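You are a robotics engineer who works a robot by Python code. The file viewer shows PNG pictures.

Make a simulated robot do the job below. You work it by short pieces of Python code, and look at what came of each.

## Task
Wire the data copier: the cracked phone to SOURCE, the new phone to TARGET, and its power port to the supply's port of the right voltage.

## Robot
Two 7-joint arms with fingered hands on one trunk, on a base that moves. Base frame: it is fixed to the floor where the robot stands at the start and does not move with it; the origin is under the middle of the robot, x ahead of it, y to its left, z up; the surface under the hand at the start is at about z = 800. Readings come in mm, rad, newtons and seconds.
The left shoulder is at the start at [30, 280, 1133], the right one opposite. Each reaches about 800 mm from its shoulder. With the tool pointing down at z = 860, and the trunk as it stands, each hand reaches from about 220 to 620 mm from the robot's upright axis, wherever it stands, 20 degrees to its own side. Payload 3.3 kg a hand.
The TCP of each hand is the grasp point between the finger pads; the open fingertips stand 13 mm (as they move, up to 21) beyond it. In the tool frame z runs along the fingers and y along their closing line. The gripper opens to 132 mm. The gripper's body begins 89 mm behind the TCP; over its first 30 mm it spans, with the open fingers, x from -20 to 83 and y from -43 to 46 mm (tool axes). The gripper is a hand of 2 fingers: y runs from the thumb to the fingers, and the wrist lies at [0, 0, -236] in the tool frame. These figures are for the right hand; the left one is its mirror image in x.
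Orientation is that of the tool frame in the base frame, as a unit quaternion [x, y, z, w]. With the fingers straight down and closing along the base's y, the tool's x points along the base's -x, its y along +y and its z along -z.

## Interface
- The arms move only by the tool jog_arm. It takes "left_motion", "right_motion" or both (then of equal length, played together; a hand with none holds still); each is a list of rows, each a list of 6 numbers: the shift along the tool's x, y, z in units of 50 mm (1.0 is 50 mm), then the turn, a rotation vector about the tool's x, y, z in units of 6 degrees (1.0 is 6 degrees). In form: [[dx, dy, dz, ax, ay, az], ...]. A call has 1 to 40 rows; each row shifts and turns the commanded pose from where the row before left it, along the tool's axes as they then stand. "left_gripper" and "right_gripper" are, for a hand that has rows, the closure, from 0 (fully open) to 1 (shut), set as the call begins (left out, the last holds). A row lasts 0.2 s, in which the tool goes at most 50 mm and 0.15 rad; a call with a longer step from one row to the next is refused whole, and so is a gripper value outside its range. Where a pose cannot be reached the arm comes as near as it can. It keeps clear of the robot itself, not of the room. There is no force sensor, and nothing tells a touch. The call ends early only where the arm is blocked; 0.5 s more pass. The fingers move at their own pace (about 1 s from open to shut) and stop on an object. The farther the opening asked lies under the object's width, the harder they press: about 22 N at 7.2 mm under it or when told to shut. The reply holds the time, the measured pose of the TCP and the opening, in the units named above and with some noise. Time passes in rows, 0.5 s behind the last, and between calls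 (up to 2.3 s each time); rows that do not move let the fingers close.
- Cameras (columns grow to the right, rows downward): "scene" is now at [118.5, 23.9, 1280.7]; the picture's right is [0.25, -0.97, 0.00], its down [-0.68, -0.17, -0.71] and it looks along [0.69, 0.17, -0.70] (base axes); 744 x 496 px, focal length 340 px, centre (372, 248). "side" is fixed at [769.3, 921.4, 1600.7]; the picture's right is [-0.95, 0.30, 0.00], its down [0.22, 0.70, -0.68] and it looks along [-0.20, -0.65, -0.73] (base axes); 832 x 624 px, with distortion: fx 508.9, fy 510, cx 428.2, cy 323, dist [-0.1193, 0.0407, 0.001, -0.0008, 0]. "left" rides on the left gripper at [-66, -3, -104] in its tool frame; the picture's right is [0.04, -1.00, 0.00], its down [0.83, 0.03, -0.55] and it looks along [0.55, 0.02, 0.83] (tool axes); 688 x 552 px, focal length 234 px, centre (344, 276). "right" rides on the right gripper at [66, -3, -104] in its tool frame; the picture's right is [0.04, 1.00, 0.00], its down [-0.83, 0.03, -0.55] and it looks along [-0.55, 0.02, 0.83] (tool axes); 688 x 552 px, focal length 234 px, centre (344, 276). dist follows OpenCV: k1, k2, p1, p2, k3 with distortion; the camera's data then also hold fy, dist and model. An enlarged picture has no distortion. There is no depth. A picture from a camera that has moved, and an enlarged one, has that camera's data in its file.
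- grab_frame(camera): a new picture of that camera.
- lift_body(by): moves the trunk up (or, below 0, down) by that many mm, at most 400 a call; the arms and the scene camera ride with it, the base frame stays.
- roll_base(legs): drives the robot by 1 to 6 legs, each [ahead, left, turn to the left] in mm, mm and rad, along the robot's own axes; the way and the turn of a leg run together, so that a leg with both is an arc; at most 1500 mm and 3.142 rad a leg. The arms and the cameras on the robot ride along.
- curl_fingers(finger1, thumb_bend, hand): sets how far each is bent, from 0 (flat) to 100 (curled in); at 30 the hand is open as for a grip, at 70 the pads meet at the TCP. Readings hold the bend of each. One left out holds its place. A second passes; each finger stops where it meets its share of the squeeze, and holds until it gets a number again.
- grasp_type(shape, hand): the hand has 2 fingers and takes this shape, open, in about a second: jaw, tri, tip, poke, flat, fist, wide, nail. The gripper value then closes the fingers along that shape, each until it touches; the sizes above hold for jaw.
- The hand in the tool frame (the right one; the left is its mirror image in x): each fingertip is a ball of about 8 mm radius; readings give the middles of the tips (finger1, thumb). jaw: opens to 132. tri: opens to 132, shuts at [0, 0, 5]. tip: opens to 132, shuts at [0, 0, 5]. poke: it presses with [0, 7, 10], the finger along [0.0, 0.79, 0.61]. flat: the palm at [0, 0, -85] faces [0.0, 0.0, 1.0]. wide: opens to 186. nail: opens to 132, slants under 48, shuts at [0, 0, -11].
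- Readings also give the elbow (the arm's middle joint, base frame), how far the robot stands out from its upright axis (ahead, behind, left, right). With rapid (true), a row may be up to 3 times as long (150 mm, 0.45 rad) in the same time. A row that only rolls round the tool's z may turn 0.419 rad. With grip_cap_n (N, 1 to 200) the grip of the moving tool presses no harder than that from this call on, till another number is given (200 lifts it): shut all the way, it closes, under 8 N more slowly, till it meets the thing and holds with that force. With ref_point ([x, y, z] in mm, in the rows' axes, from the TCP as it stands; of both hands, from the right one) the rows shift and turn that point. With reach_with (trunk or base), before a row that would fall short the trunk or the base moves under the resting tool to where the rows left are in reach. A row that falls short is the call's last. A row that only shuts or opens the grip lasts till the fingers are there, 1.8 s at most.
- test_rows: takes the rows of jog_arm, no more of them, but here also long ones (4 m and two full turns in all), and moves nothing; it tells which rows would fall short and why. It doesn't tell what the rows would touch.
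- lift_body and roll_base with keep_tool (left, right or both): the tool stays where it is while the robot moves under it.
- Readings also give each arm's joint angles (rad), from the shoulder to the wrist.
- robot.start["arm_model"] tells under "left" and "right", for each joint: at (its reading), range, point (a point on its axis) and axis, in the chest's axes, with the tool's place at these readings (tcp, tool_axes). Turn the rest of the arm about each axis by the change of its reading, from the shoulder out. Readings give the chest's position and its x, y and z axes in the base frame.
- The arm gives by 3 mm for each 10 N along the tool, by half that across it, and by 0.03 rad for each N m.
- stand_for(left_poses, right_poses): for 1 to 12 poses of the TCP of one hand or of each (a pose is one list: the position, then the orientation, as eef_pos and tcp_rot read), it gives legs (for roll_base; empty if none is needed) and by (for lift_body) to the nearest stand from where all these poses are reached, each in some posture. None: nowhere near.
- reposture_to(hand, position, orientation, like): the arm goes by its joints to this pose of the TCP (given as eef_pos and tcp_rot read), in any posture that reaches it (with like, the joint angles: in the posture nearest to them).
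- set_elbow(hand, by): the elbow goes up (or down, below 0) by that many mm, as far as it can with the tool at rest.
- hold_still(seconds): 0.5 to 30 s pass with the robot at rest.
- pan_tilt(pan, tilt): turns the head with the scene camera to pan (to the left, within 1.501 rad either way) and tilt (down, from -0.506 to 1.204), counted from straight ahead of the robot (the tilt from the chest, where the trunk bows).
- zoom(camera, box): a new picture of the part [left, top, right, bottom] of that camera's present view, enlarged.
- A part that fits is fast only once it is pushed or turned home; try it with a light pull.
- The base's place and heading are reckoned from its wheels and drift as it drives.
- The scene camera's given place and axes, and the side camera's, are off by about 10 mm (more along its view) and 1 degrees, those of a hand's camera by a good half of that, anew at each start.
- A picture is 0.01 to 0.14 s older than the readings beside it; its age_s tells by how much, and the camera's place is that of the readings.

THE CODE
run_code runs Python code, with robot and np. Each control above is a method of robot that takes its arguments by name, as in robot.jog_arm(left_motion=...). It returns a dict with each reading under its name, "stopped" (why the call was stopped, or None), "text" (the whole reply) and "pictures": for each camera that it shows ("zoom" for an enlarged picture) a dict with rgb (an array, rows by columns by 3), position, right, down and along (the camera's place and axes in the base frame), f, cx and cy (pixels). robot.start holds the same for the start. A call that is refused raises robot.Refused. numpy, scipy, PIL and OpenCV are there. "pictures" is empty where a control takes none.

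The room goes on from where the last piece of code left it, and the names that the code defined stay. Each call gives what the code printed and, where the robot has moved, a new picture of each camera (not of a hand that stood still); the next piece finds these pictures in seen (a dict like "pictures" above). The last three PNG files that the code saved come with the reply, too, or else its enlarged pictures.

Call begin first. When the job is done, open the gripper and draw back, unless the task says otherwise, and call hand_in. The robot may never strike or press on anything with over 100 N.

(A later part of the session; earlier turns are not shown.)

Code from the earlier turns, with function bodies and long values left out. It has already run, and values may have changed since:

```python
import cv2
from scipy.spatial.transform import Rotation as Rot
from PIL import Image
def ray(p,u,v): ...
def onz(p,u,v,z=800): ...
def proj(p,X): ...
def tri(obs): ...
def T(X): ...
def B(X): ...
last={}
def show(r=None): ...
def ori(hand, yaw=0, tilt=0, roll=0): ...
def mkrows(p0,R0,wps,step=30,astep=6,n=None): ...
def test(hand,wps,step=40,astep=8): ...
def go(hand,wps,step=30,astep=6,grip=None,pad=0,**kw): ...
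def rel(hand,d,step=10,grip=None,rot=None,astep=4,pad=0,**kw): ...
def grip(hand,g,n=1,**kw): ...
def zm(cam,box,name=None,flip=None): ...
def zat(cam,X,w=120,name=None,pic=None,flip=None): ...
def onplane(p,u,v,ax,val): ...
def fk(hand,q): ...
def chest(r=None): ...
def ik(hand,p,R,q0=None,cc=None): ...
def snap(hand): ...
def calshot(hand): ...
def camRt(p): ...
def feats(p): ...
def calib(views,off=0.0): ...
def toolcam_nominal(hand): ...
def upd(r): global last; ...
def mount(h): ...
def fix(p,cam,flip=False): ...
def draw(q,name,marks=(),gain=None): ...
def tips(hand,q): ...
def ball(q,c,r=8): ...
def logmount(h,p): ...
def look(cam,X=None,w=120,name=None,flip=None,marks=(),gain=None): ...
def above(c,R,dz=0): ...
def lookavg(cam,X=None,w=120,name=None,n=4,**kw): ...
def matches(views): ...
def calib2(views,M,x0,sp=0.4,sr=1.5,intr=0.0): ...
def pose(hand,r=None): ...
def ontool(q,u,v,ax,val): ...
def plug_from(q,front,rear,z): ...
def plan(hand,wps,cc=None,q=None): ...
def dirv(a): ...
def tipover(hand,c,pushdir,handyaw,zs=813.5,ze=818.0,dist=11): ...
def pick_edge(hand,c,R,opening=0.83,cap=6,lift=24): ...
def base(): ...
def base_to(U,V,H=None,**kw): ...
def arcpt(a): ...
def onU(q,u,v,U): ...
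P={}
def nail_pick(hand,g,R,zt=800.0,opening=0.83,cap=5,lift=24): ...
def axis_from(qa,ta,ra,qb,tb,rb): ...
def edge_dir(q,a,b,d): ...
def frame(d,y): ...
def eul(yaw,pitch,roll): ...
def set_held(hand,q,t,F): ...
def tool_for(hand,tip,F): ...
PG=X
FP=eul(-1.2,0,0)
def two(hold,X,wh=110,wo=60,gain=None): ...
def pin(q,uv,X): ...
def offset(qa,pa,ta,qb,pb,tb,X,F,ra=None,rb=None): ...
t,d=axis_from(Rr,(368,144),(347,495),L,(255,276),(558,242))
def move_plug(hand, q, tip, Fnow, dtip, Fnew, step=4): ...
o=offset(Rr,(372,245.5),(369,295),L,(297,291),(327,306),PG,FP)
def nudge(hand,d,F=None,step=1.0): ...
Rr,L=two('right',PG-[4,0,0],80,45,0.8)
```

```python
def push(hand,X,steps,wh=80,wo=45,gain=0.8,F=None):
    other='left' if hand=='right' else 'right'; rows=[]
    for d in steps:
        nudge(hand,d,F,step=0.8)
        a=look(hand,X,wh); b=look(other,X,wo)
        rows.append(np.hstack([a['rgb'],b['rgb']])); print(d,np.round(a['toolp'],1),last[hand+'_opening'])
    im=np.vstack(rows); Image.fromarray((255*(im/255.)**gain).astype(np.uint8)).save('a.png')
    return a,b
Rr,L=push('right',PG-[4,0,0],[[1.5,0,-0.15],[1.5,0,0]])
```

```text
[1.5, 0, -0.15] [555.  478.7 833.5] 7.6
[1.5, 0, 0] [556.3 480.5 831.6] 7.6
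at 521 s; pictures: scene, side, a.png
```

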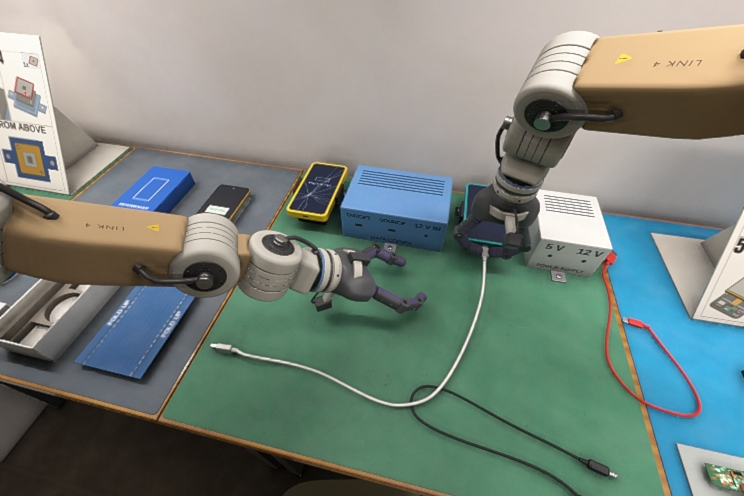

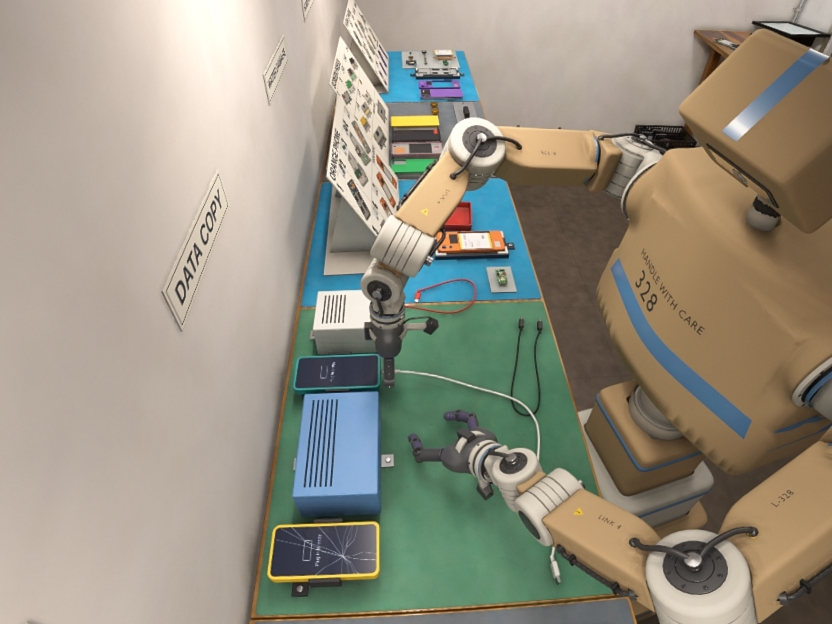

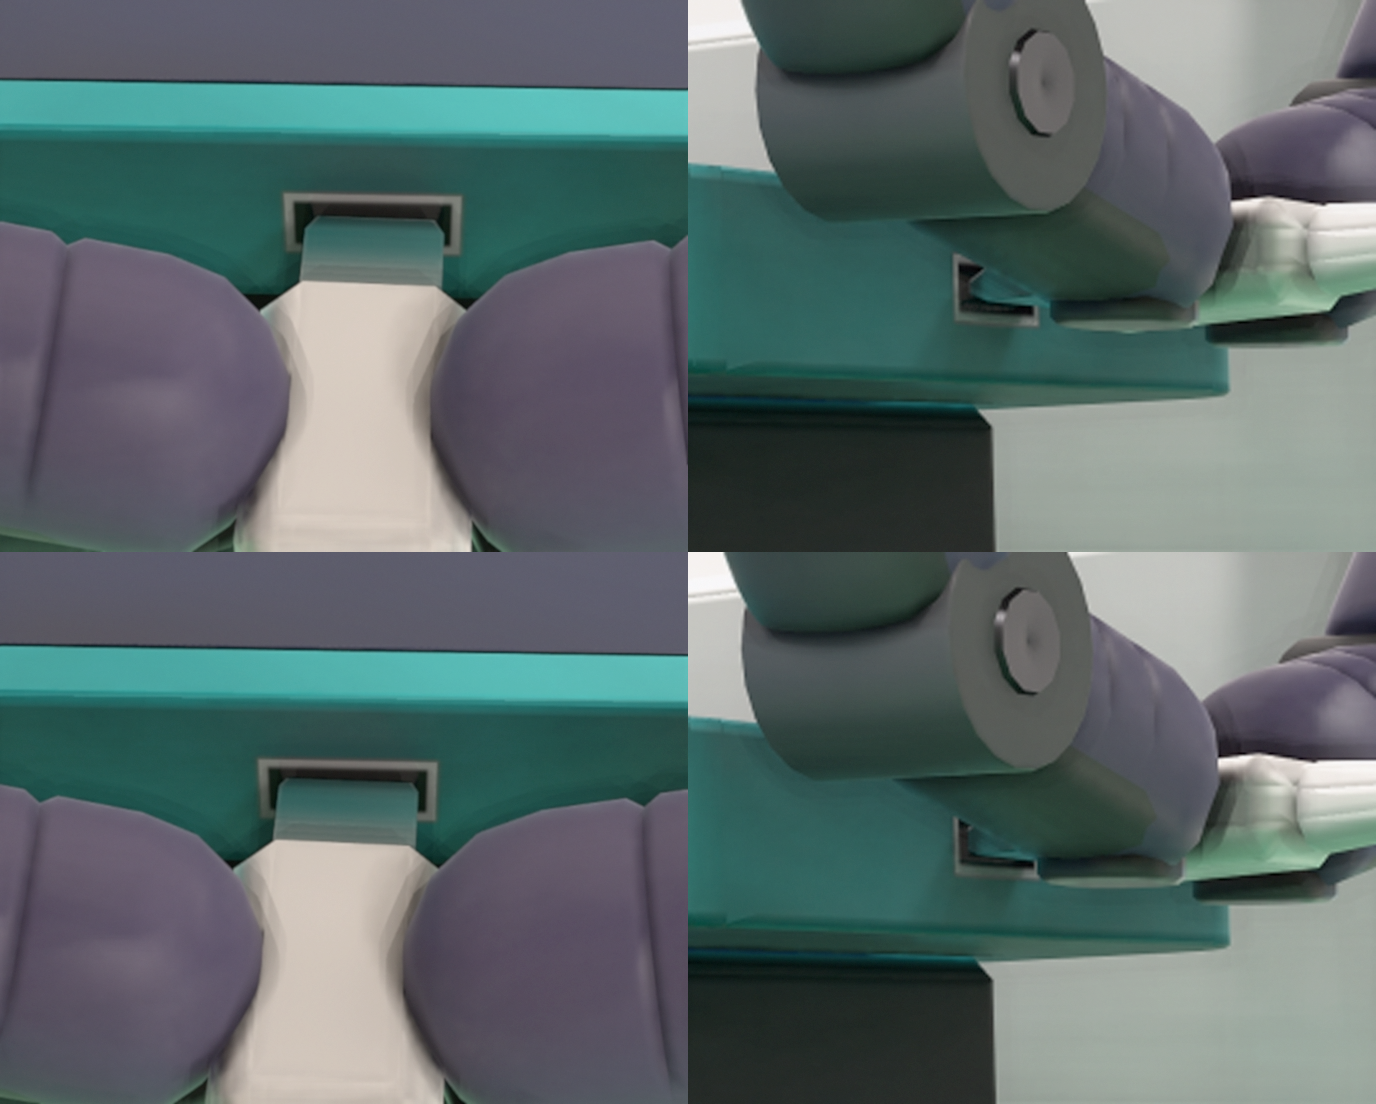

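```python
grip('right',1.0,n=3,grip_cap_n=15)
Rr,L=push('right',PG-[4,0,0],[[1.0,0,0.2],[1.2,0,0]])
```

```text
[1.0, 0, 0.2] [557.6 480.1 832.4] 7.1
[1.2, 0, 0] [557.9 479.9 832.6] 7.1
at 523 s; pictures: scene, side, a.png
```

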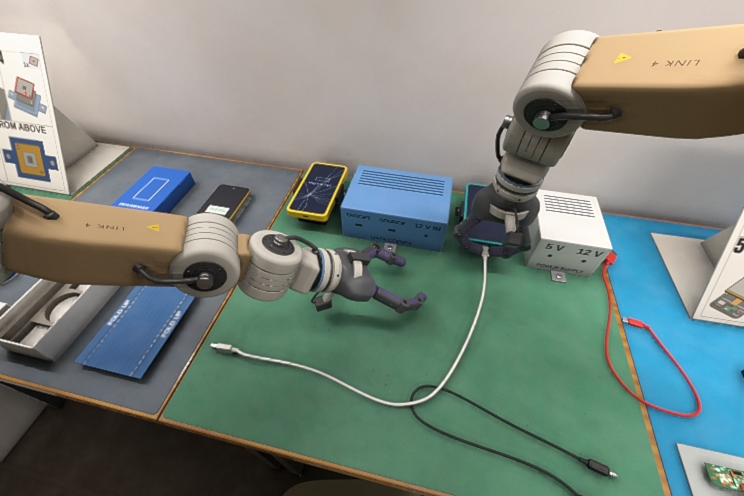

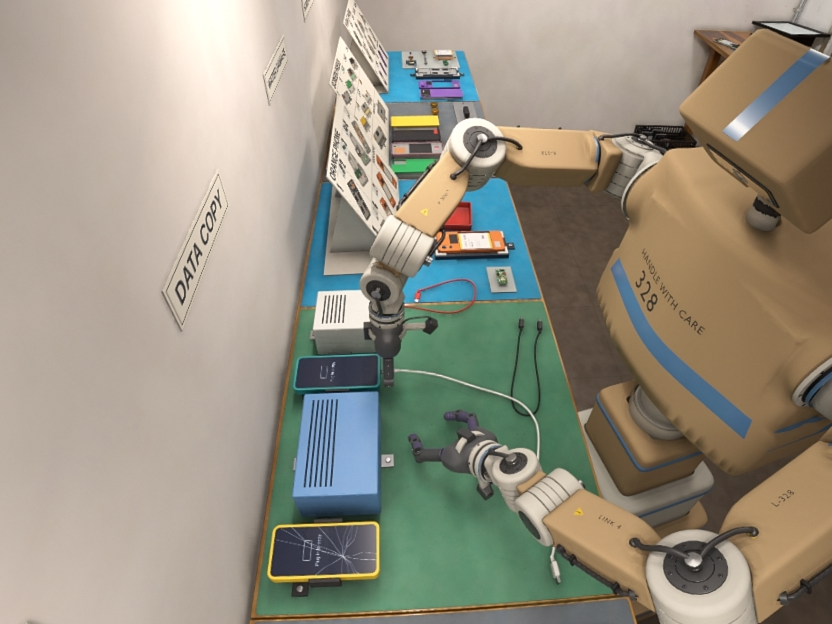

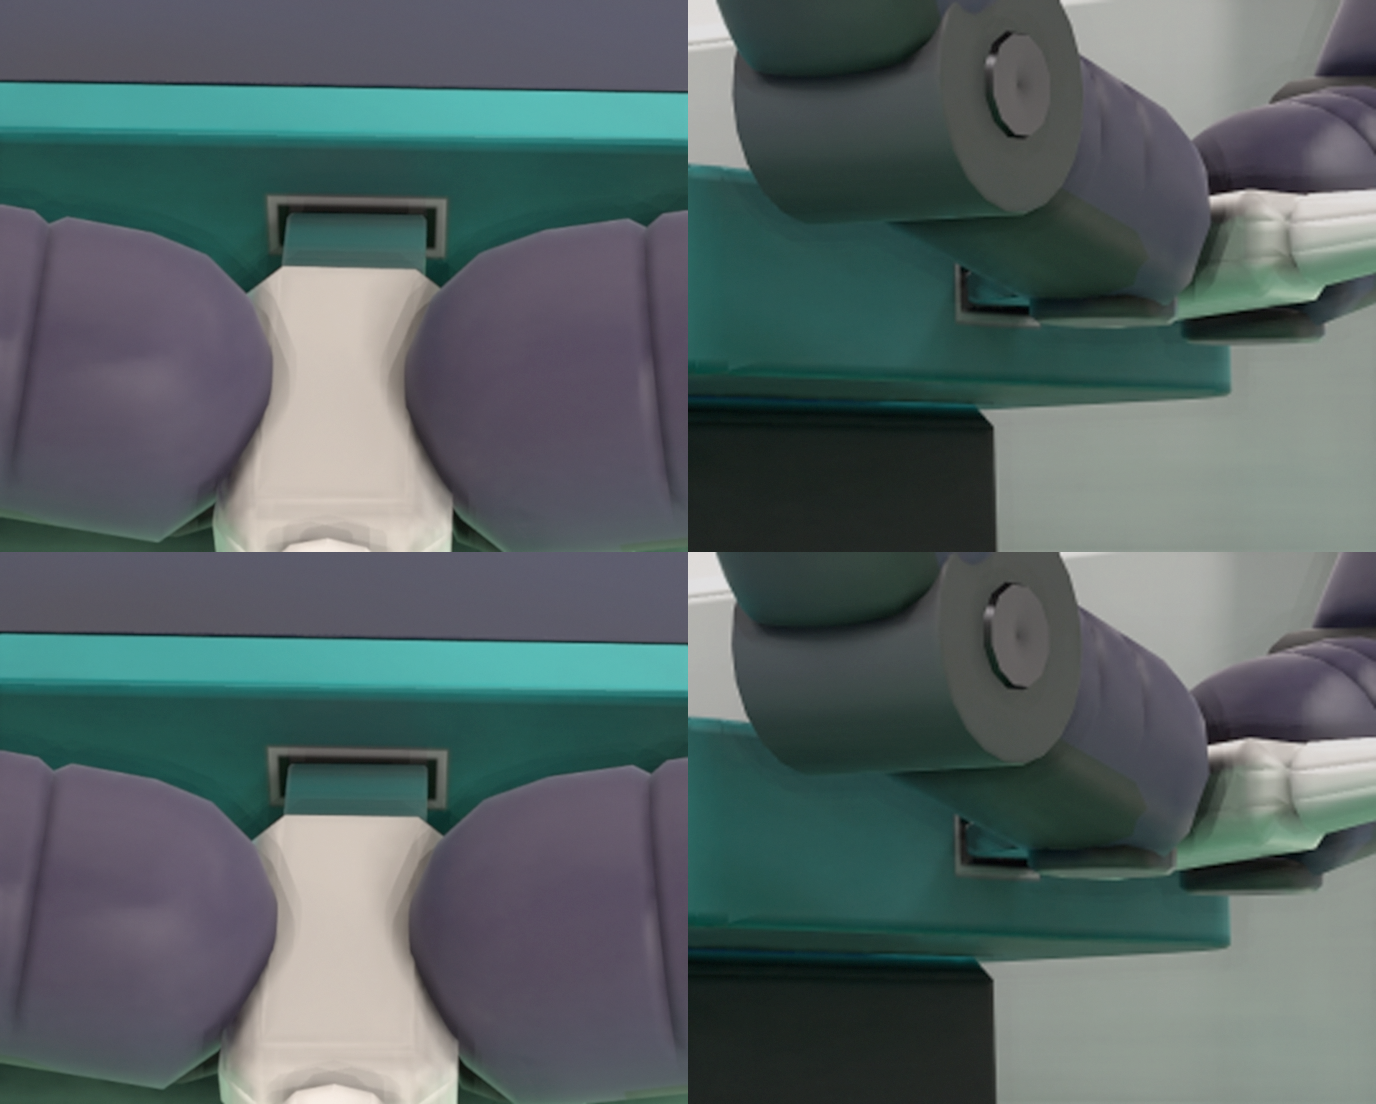

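```python
def turn_about(hand,X,rotvec_deg,F=None,step=1.0):
    F=FP if F is None else F
    q=look(hand); dR=Rot.from_rotvec(np.radians(F@np.array(rotvec_deg,float))).as_matrix()
    p,R=q['toolp'],q['toolR']; rows=mkrows(p,R,[(X+dR@(p-X),dR@R)],step,1)
    return upd(robot.jog_arm(**{hand+'_motion':rows}))
turn_about('right',PG,[0,-3,0])
Rr,L=push('right',PG-[4,0,0],[[0,0,0],[1.0,0,0]])
```

```text
[0, 0, 0] [559.8 480.3 833.5] 7.5
[1.0, 0, 0] [560.2 480.2 833.2] 7.4
at 525 s; pictures: scene, side, a.png
```

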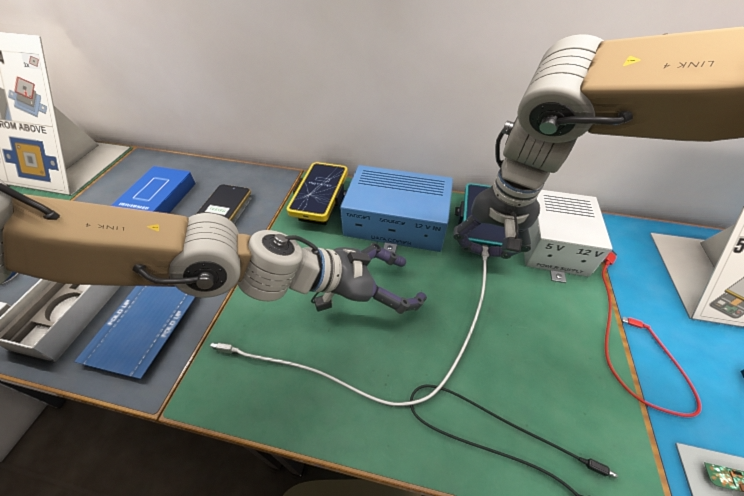

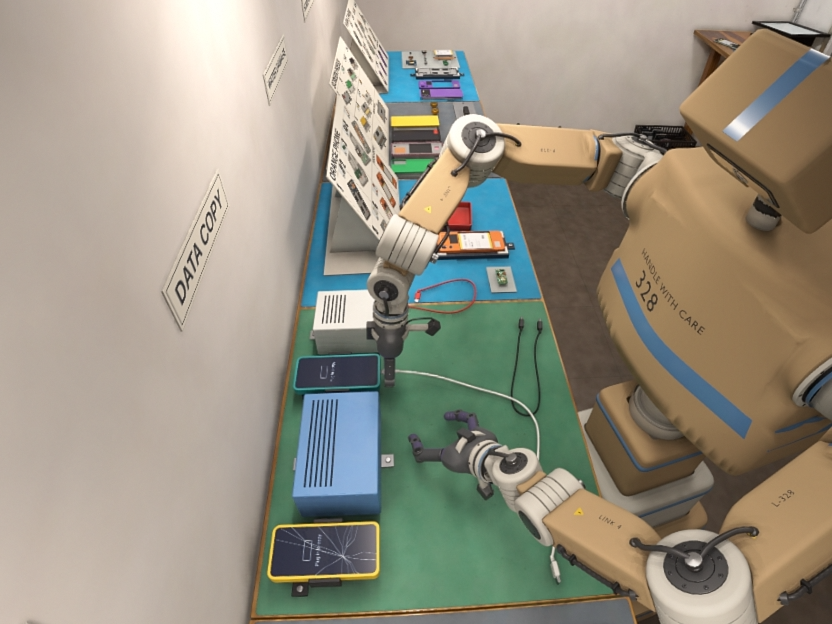

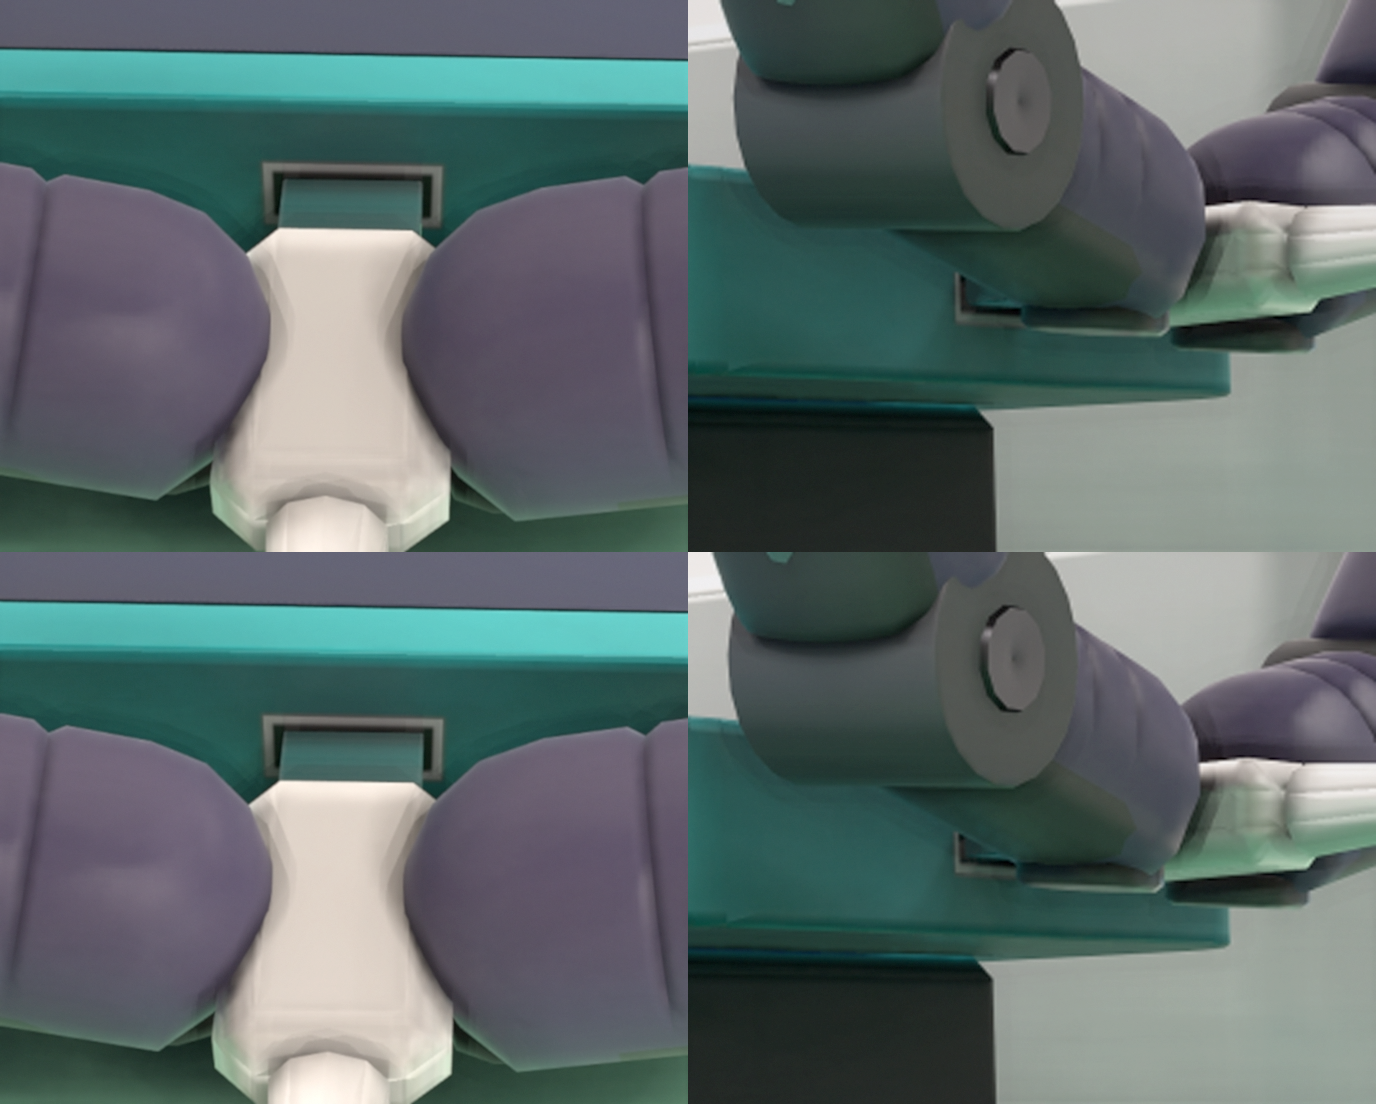

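```python
def strip(hand,X,acts,wh=60,gain=0.8,cols=3,name='a'):
    ims=[]
    for f in acts:
        f(); a=look(hand,X,wh); ims.append(cv2.resize(a['rgb'],None,fx=0.66,fy=0.66,interpolation=cv2.INTER_AREA)); print(np.round(a['toolp'],1),last[hand+'_opening'])
    while len(ims)%cols: ims.append(ims[0]*0)
    im=np.vstack([np.hstack(ims[i:i+cols]) for i in range(0,len(ims),cols)])
    Image.fromarray((255*(im/255.)**gain).astype(np.uint8)).save(name+'.png')
N=lambda *d:(lambda:nudge('right',d))
strip('right',PG-[4,0,0],[N(0,0,0.8),N(0,0,-1.6),N(0,0.8,0.8),N(0,-1.6,0),N(0,0.8,0),lambda:upd(robot.hold_still(seconds=1))])
L=look('left',PG-[4,0,0],45,'b',gain=0.7)
```

```text
[559.9 480.6 831.7] 7.2
[559.9 480.6 831.3] 7.4
[559.9 480.9 831.5] 7.4
[559.9 480.7 831.9] 7.6
[559.9 480.7 831.9] 7.6
[559.9 480.7 832. ] 7.2
at 529 s; pictures: scene, side, a.png, b.png
```

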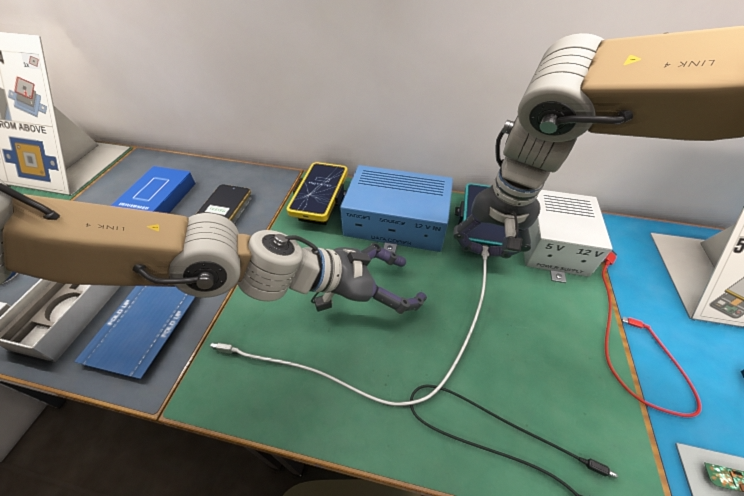

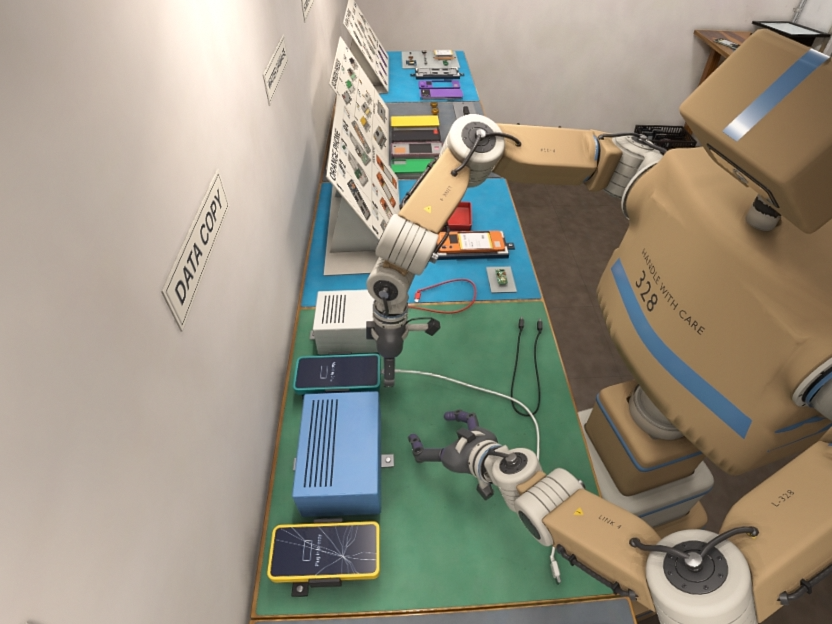

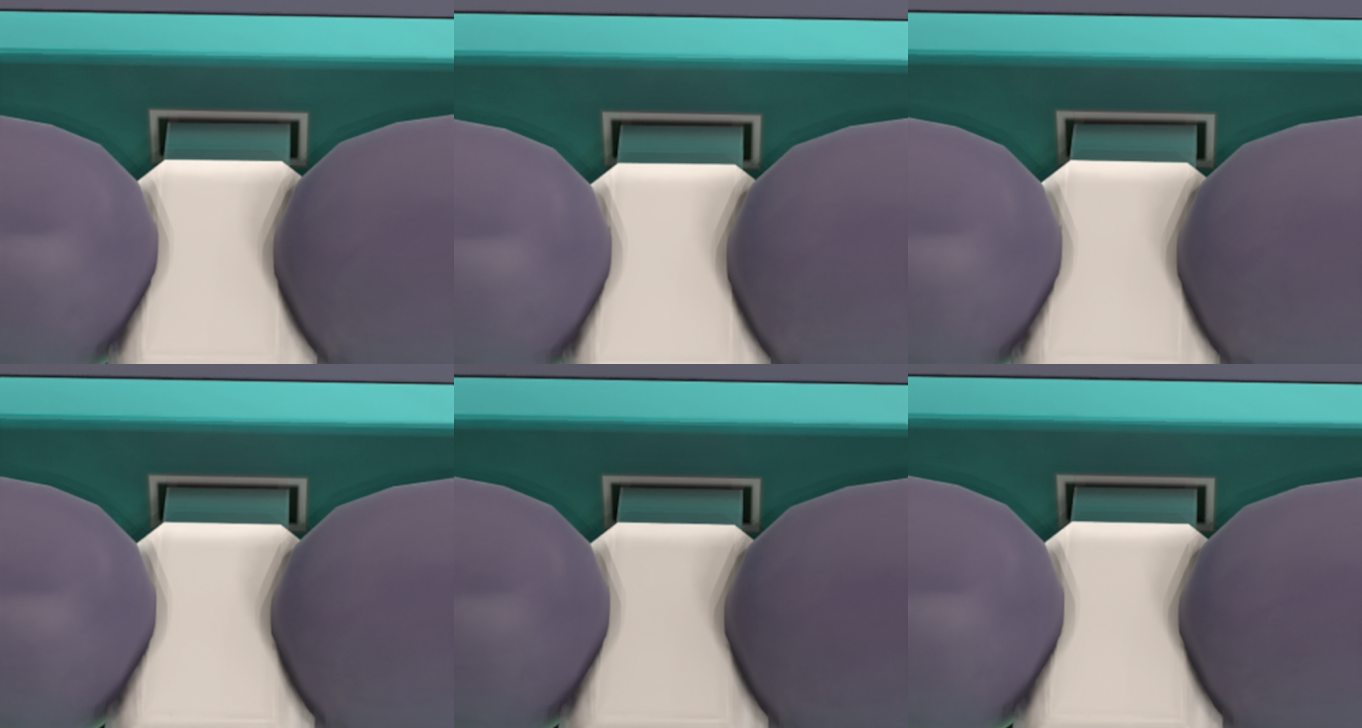

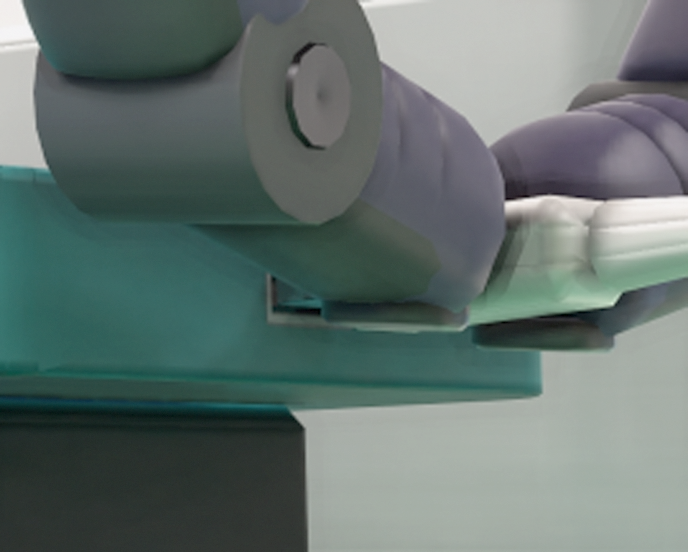

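```python
def strip2(hand,cam,X,acts,w=45,gain=0.7,cols=3,name='a'):
    ims=[]
    for f in acts:
        f(); a=look(cam,X,w); ims.append(cv2.resize(a['rgb'],None,fx=0.66,fy=0.66,interpolation=cv2.INTER_AREA)); print(np.round(pose(hand)[0],1),last[hand+'_opening'])
    while len(ims)%cols: ims.append(ims[0]*0)
    im=np.vstack([np.hstack(ims[i:i+cols]) for i in range(0,len(ims),cols)])
    Image.fromarray((255*(im/255.)**gain).astype(np.uint8)).save(name+'.png')
strip2('right','left',PG-[4,0,0],[lambda:None]+[N(-1,0,0)]*5)
Rr=look('right',PG-[4,0,0],60,'b',gain=0.8)
```

```text
[559.9 480.7 832. ] 7.2
[559.8 480.4 831.7] 7.0
[559.7 480.5 832. ] 7.2
[559.5 480.5 831.8] 7.2
[559.8 480.6 831.2] 7.1
[555.8 479.4 832.2] 7.1
at 531 s; pictures: scene, right, side, a.png, b.png
```

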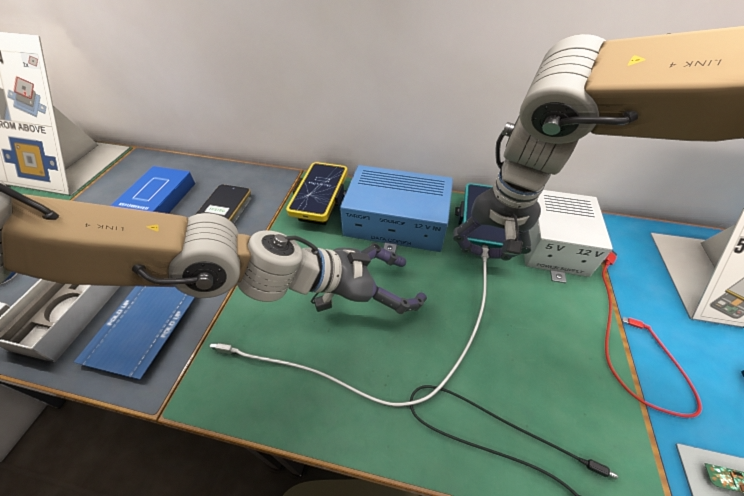

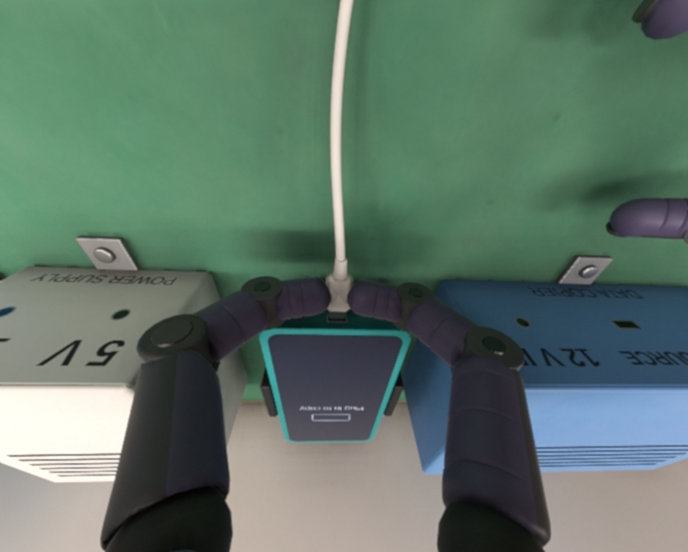

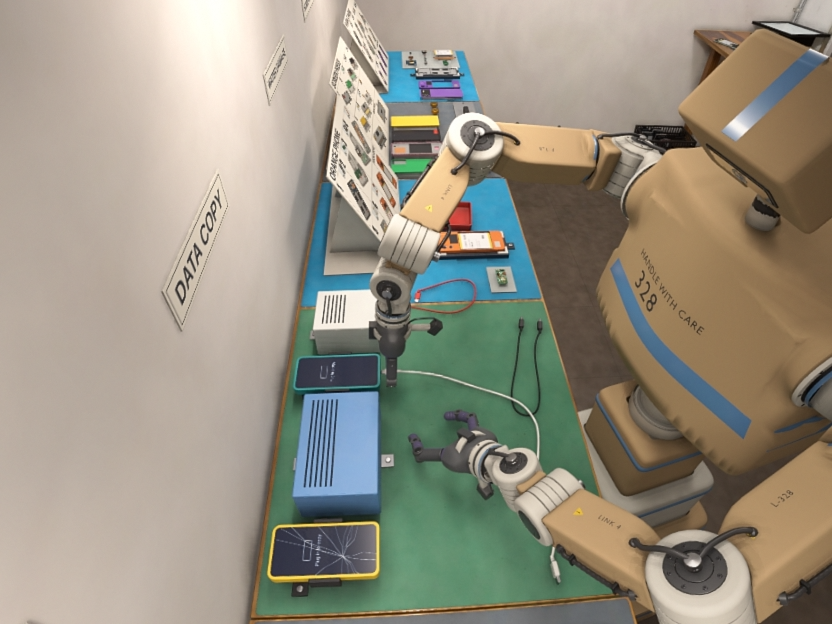

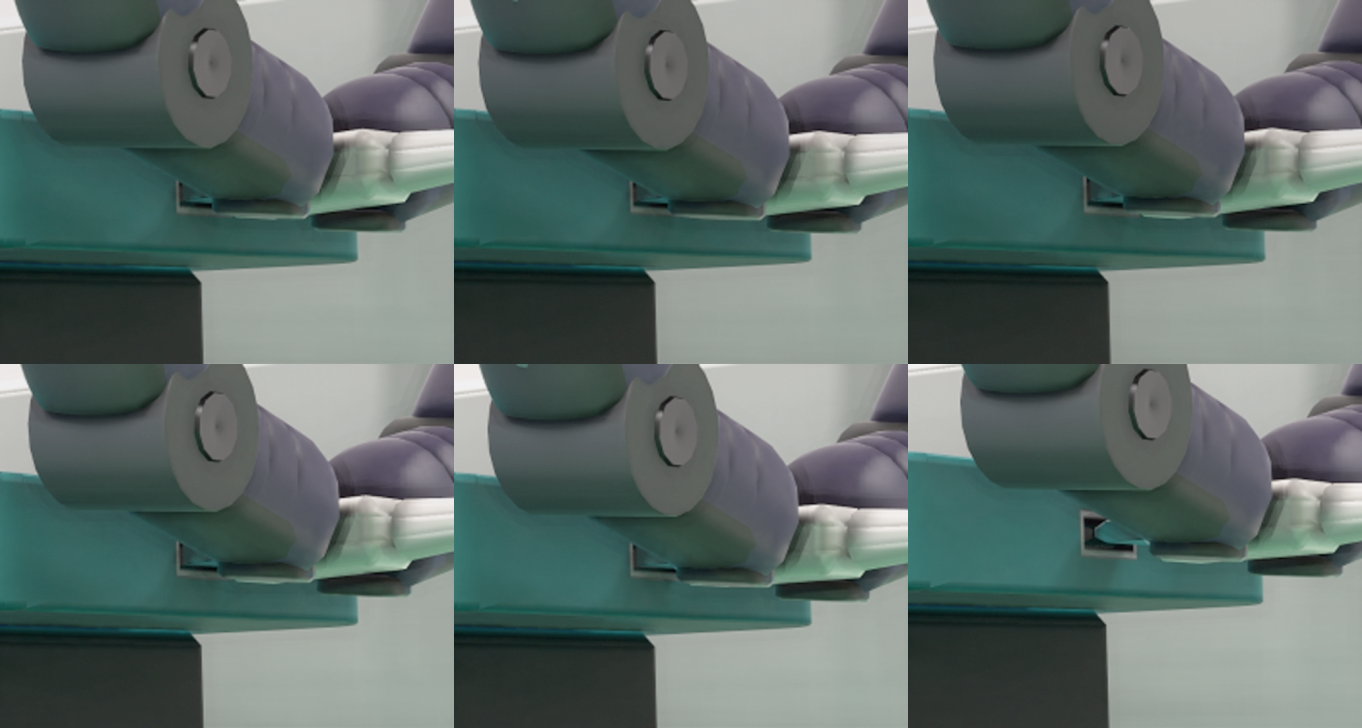

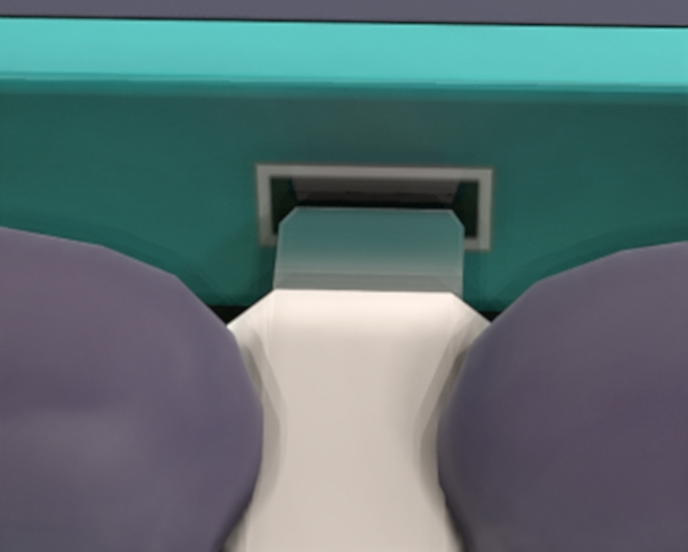

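```python
print(PG, P)
qa,qb=two('right',PG)
show()
```

```text
[573.9 478.4 840.3] {'Y': array([580.2, 808.3, 840.6]), 'G': array([572.7, 476.9, 841.2]), 'T': array([577.3, 705.2, 841.2]), 'S': array([576. , 643.1, 841.1])}
tip by readings [573.4, 477.03, 840.91]
left T [485.  599.9 828.1] x [0.283, -0.449, 0.848] z [0.451, -0.718, -0.53] open 60.3 q [1.44, 0.304, -2.053, 1.58, -0.016, -0.134, -0.115] elb [ 256.3  967.5 1095. ]
right T [554.9 479.9 832. ] x [-0.997, 0.01, -0.075] z [0.075, 0.043, -0.996] open 7.1 q [1.822, 0.227, -2.122, 1.255, -1.082, 0.288, 1.283] elb [ 398.9  317.8 1202.5]
t 531.0 base [ 27.9 571.3] 12.03 chest [  38.8  570.9 1156.5] travel [-438.0, 323.0]
at 531 s; pictures: a.png, b.png
```

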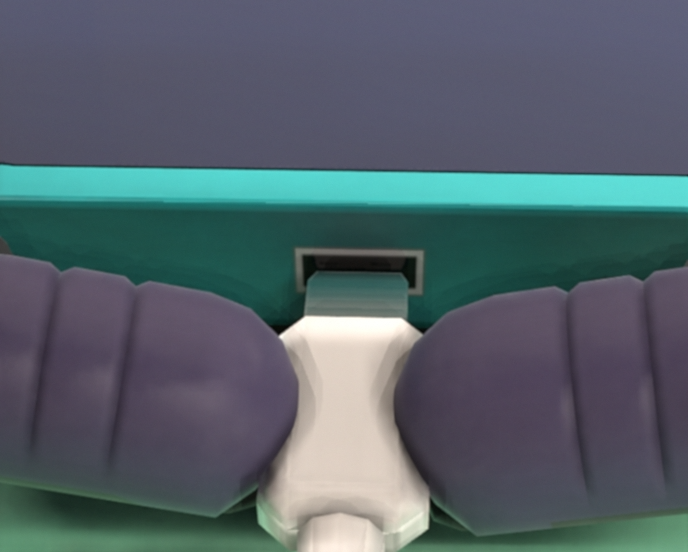

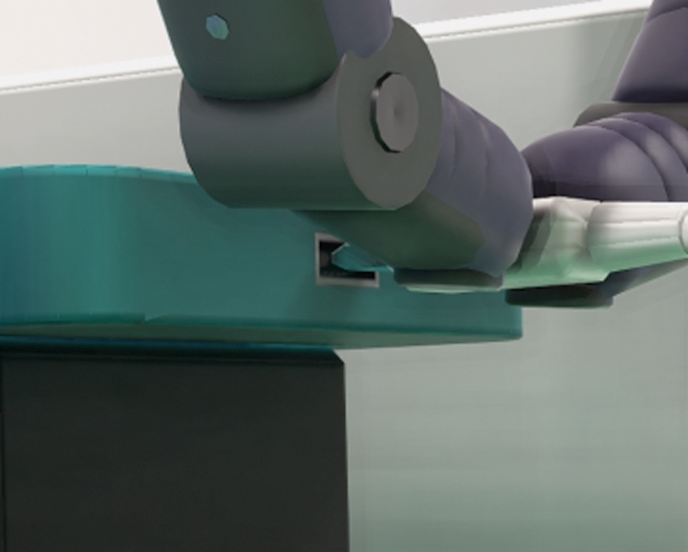

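```python
grip('right',1.0,n=3,grip_cap_n=19)
a,b=push('right',PG,[[0,-0.2,0],[2,0,0],[2,0,0]],wh=90,wo=55)
```

```text
[0, -0.2, 0] [555.9 479.6 832.1] 6.6
[2, 0, 0] [557.4 479.1 832.8] 6.5
[2, 0, 0] [557.9 479.6 833.4] 6.5
at 534 s; pictures: scene, right, side, a.png
```

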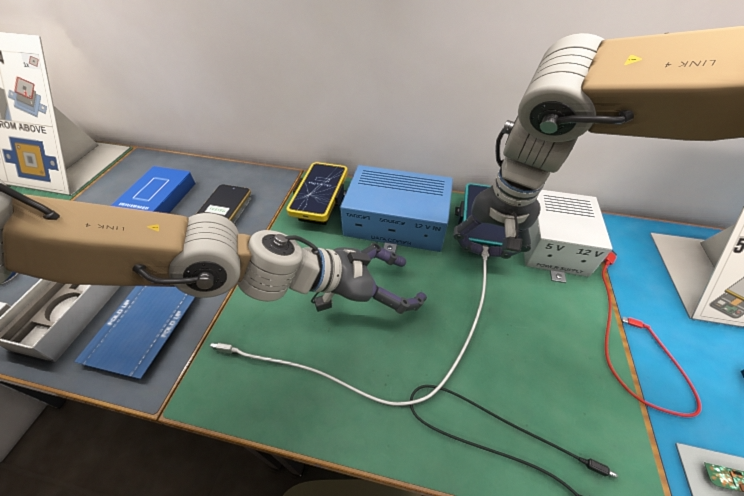

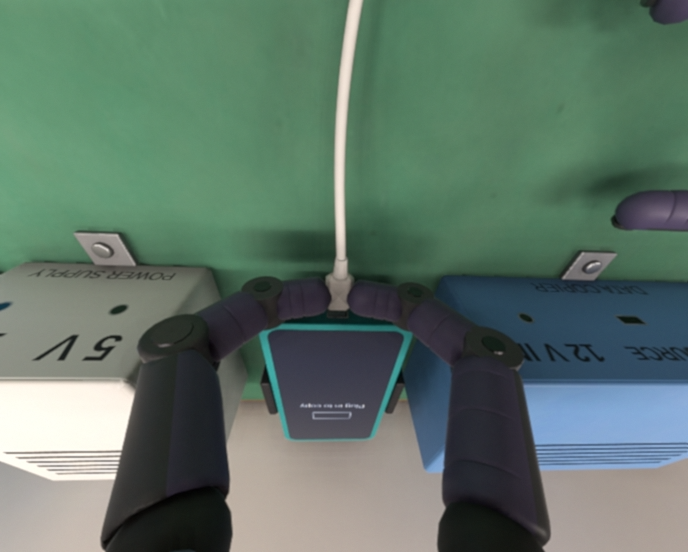

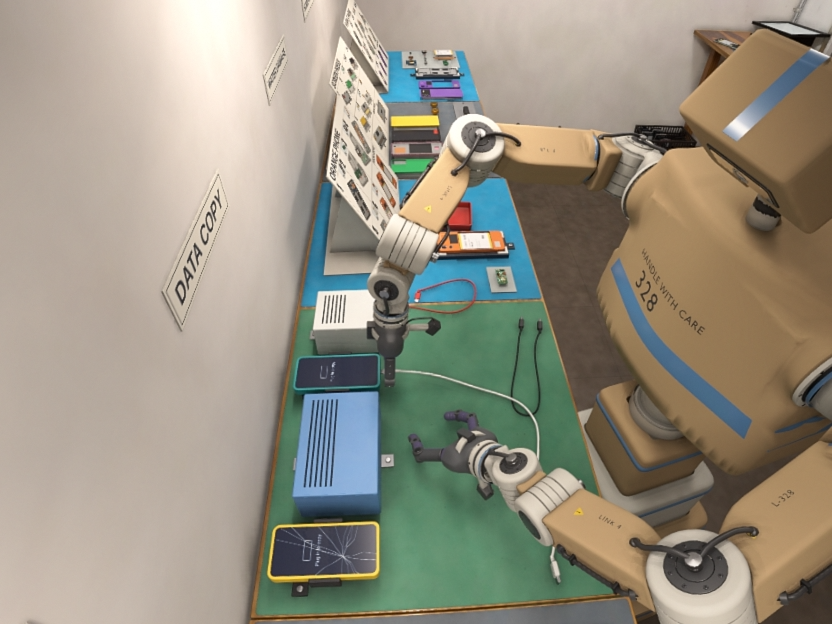

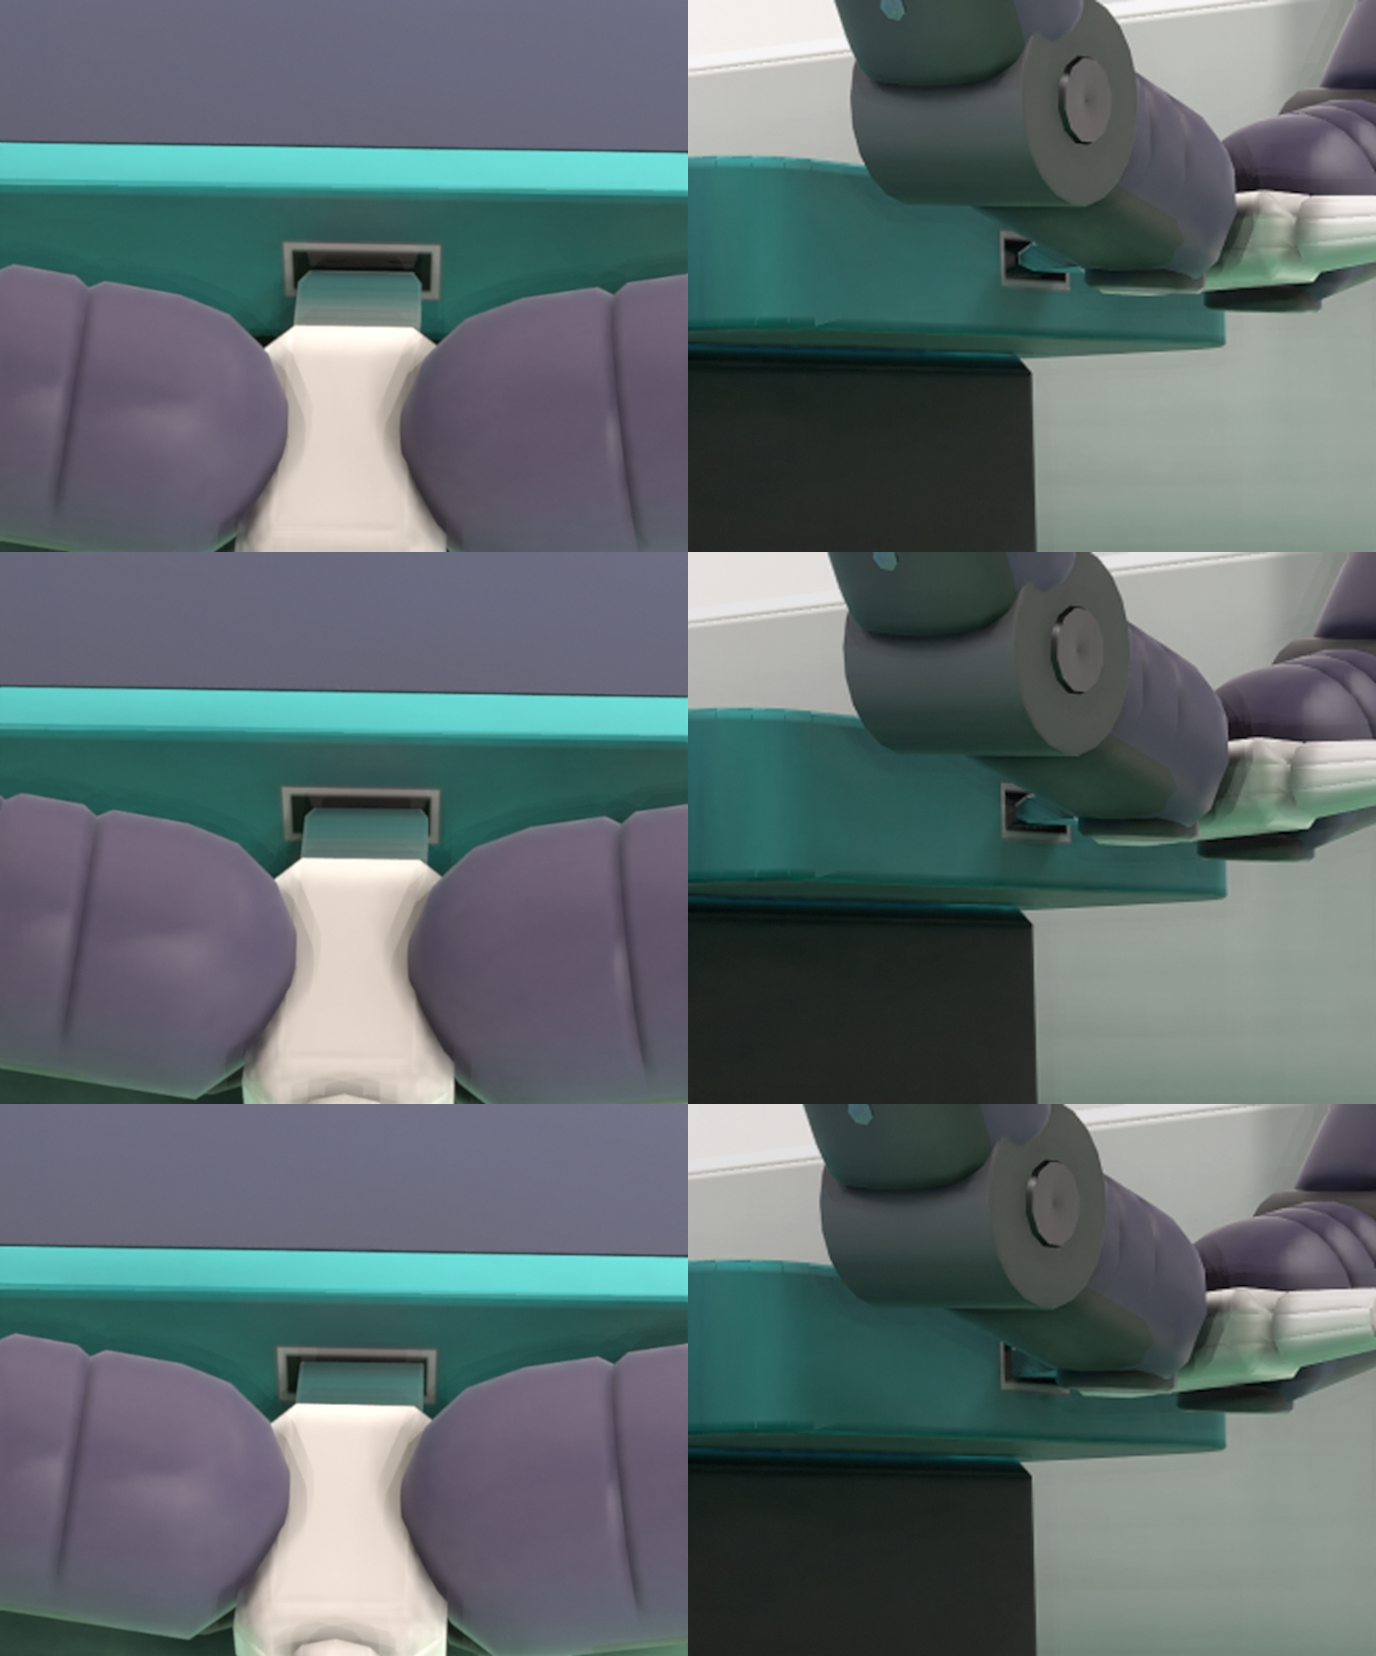

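```python
a,b=push('right',PG,[[1.5,0,0],[1.5,0,0],[1.5,0,0]],wh=90,wo=55)
```

```text
[1.5, 0, 0] [559.5 479.2 833.8] 6.6
[1.5, 0, 0] [560.2 479.6 832.4] 6.9
[1.5, 0, 0] [560.7 479.3 832.1] 6.9
at 535 s; pictures: scene, side, a.png
```

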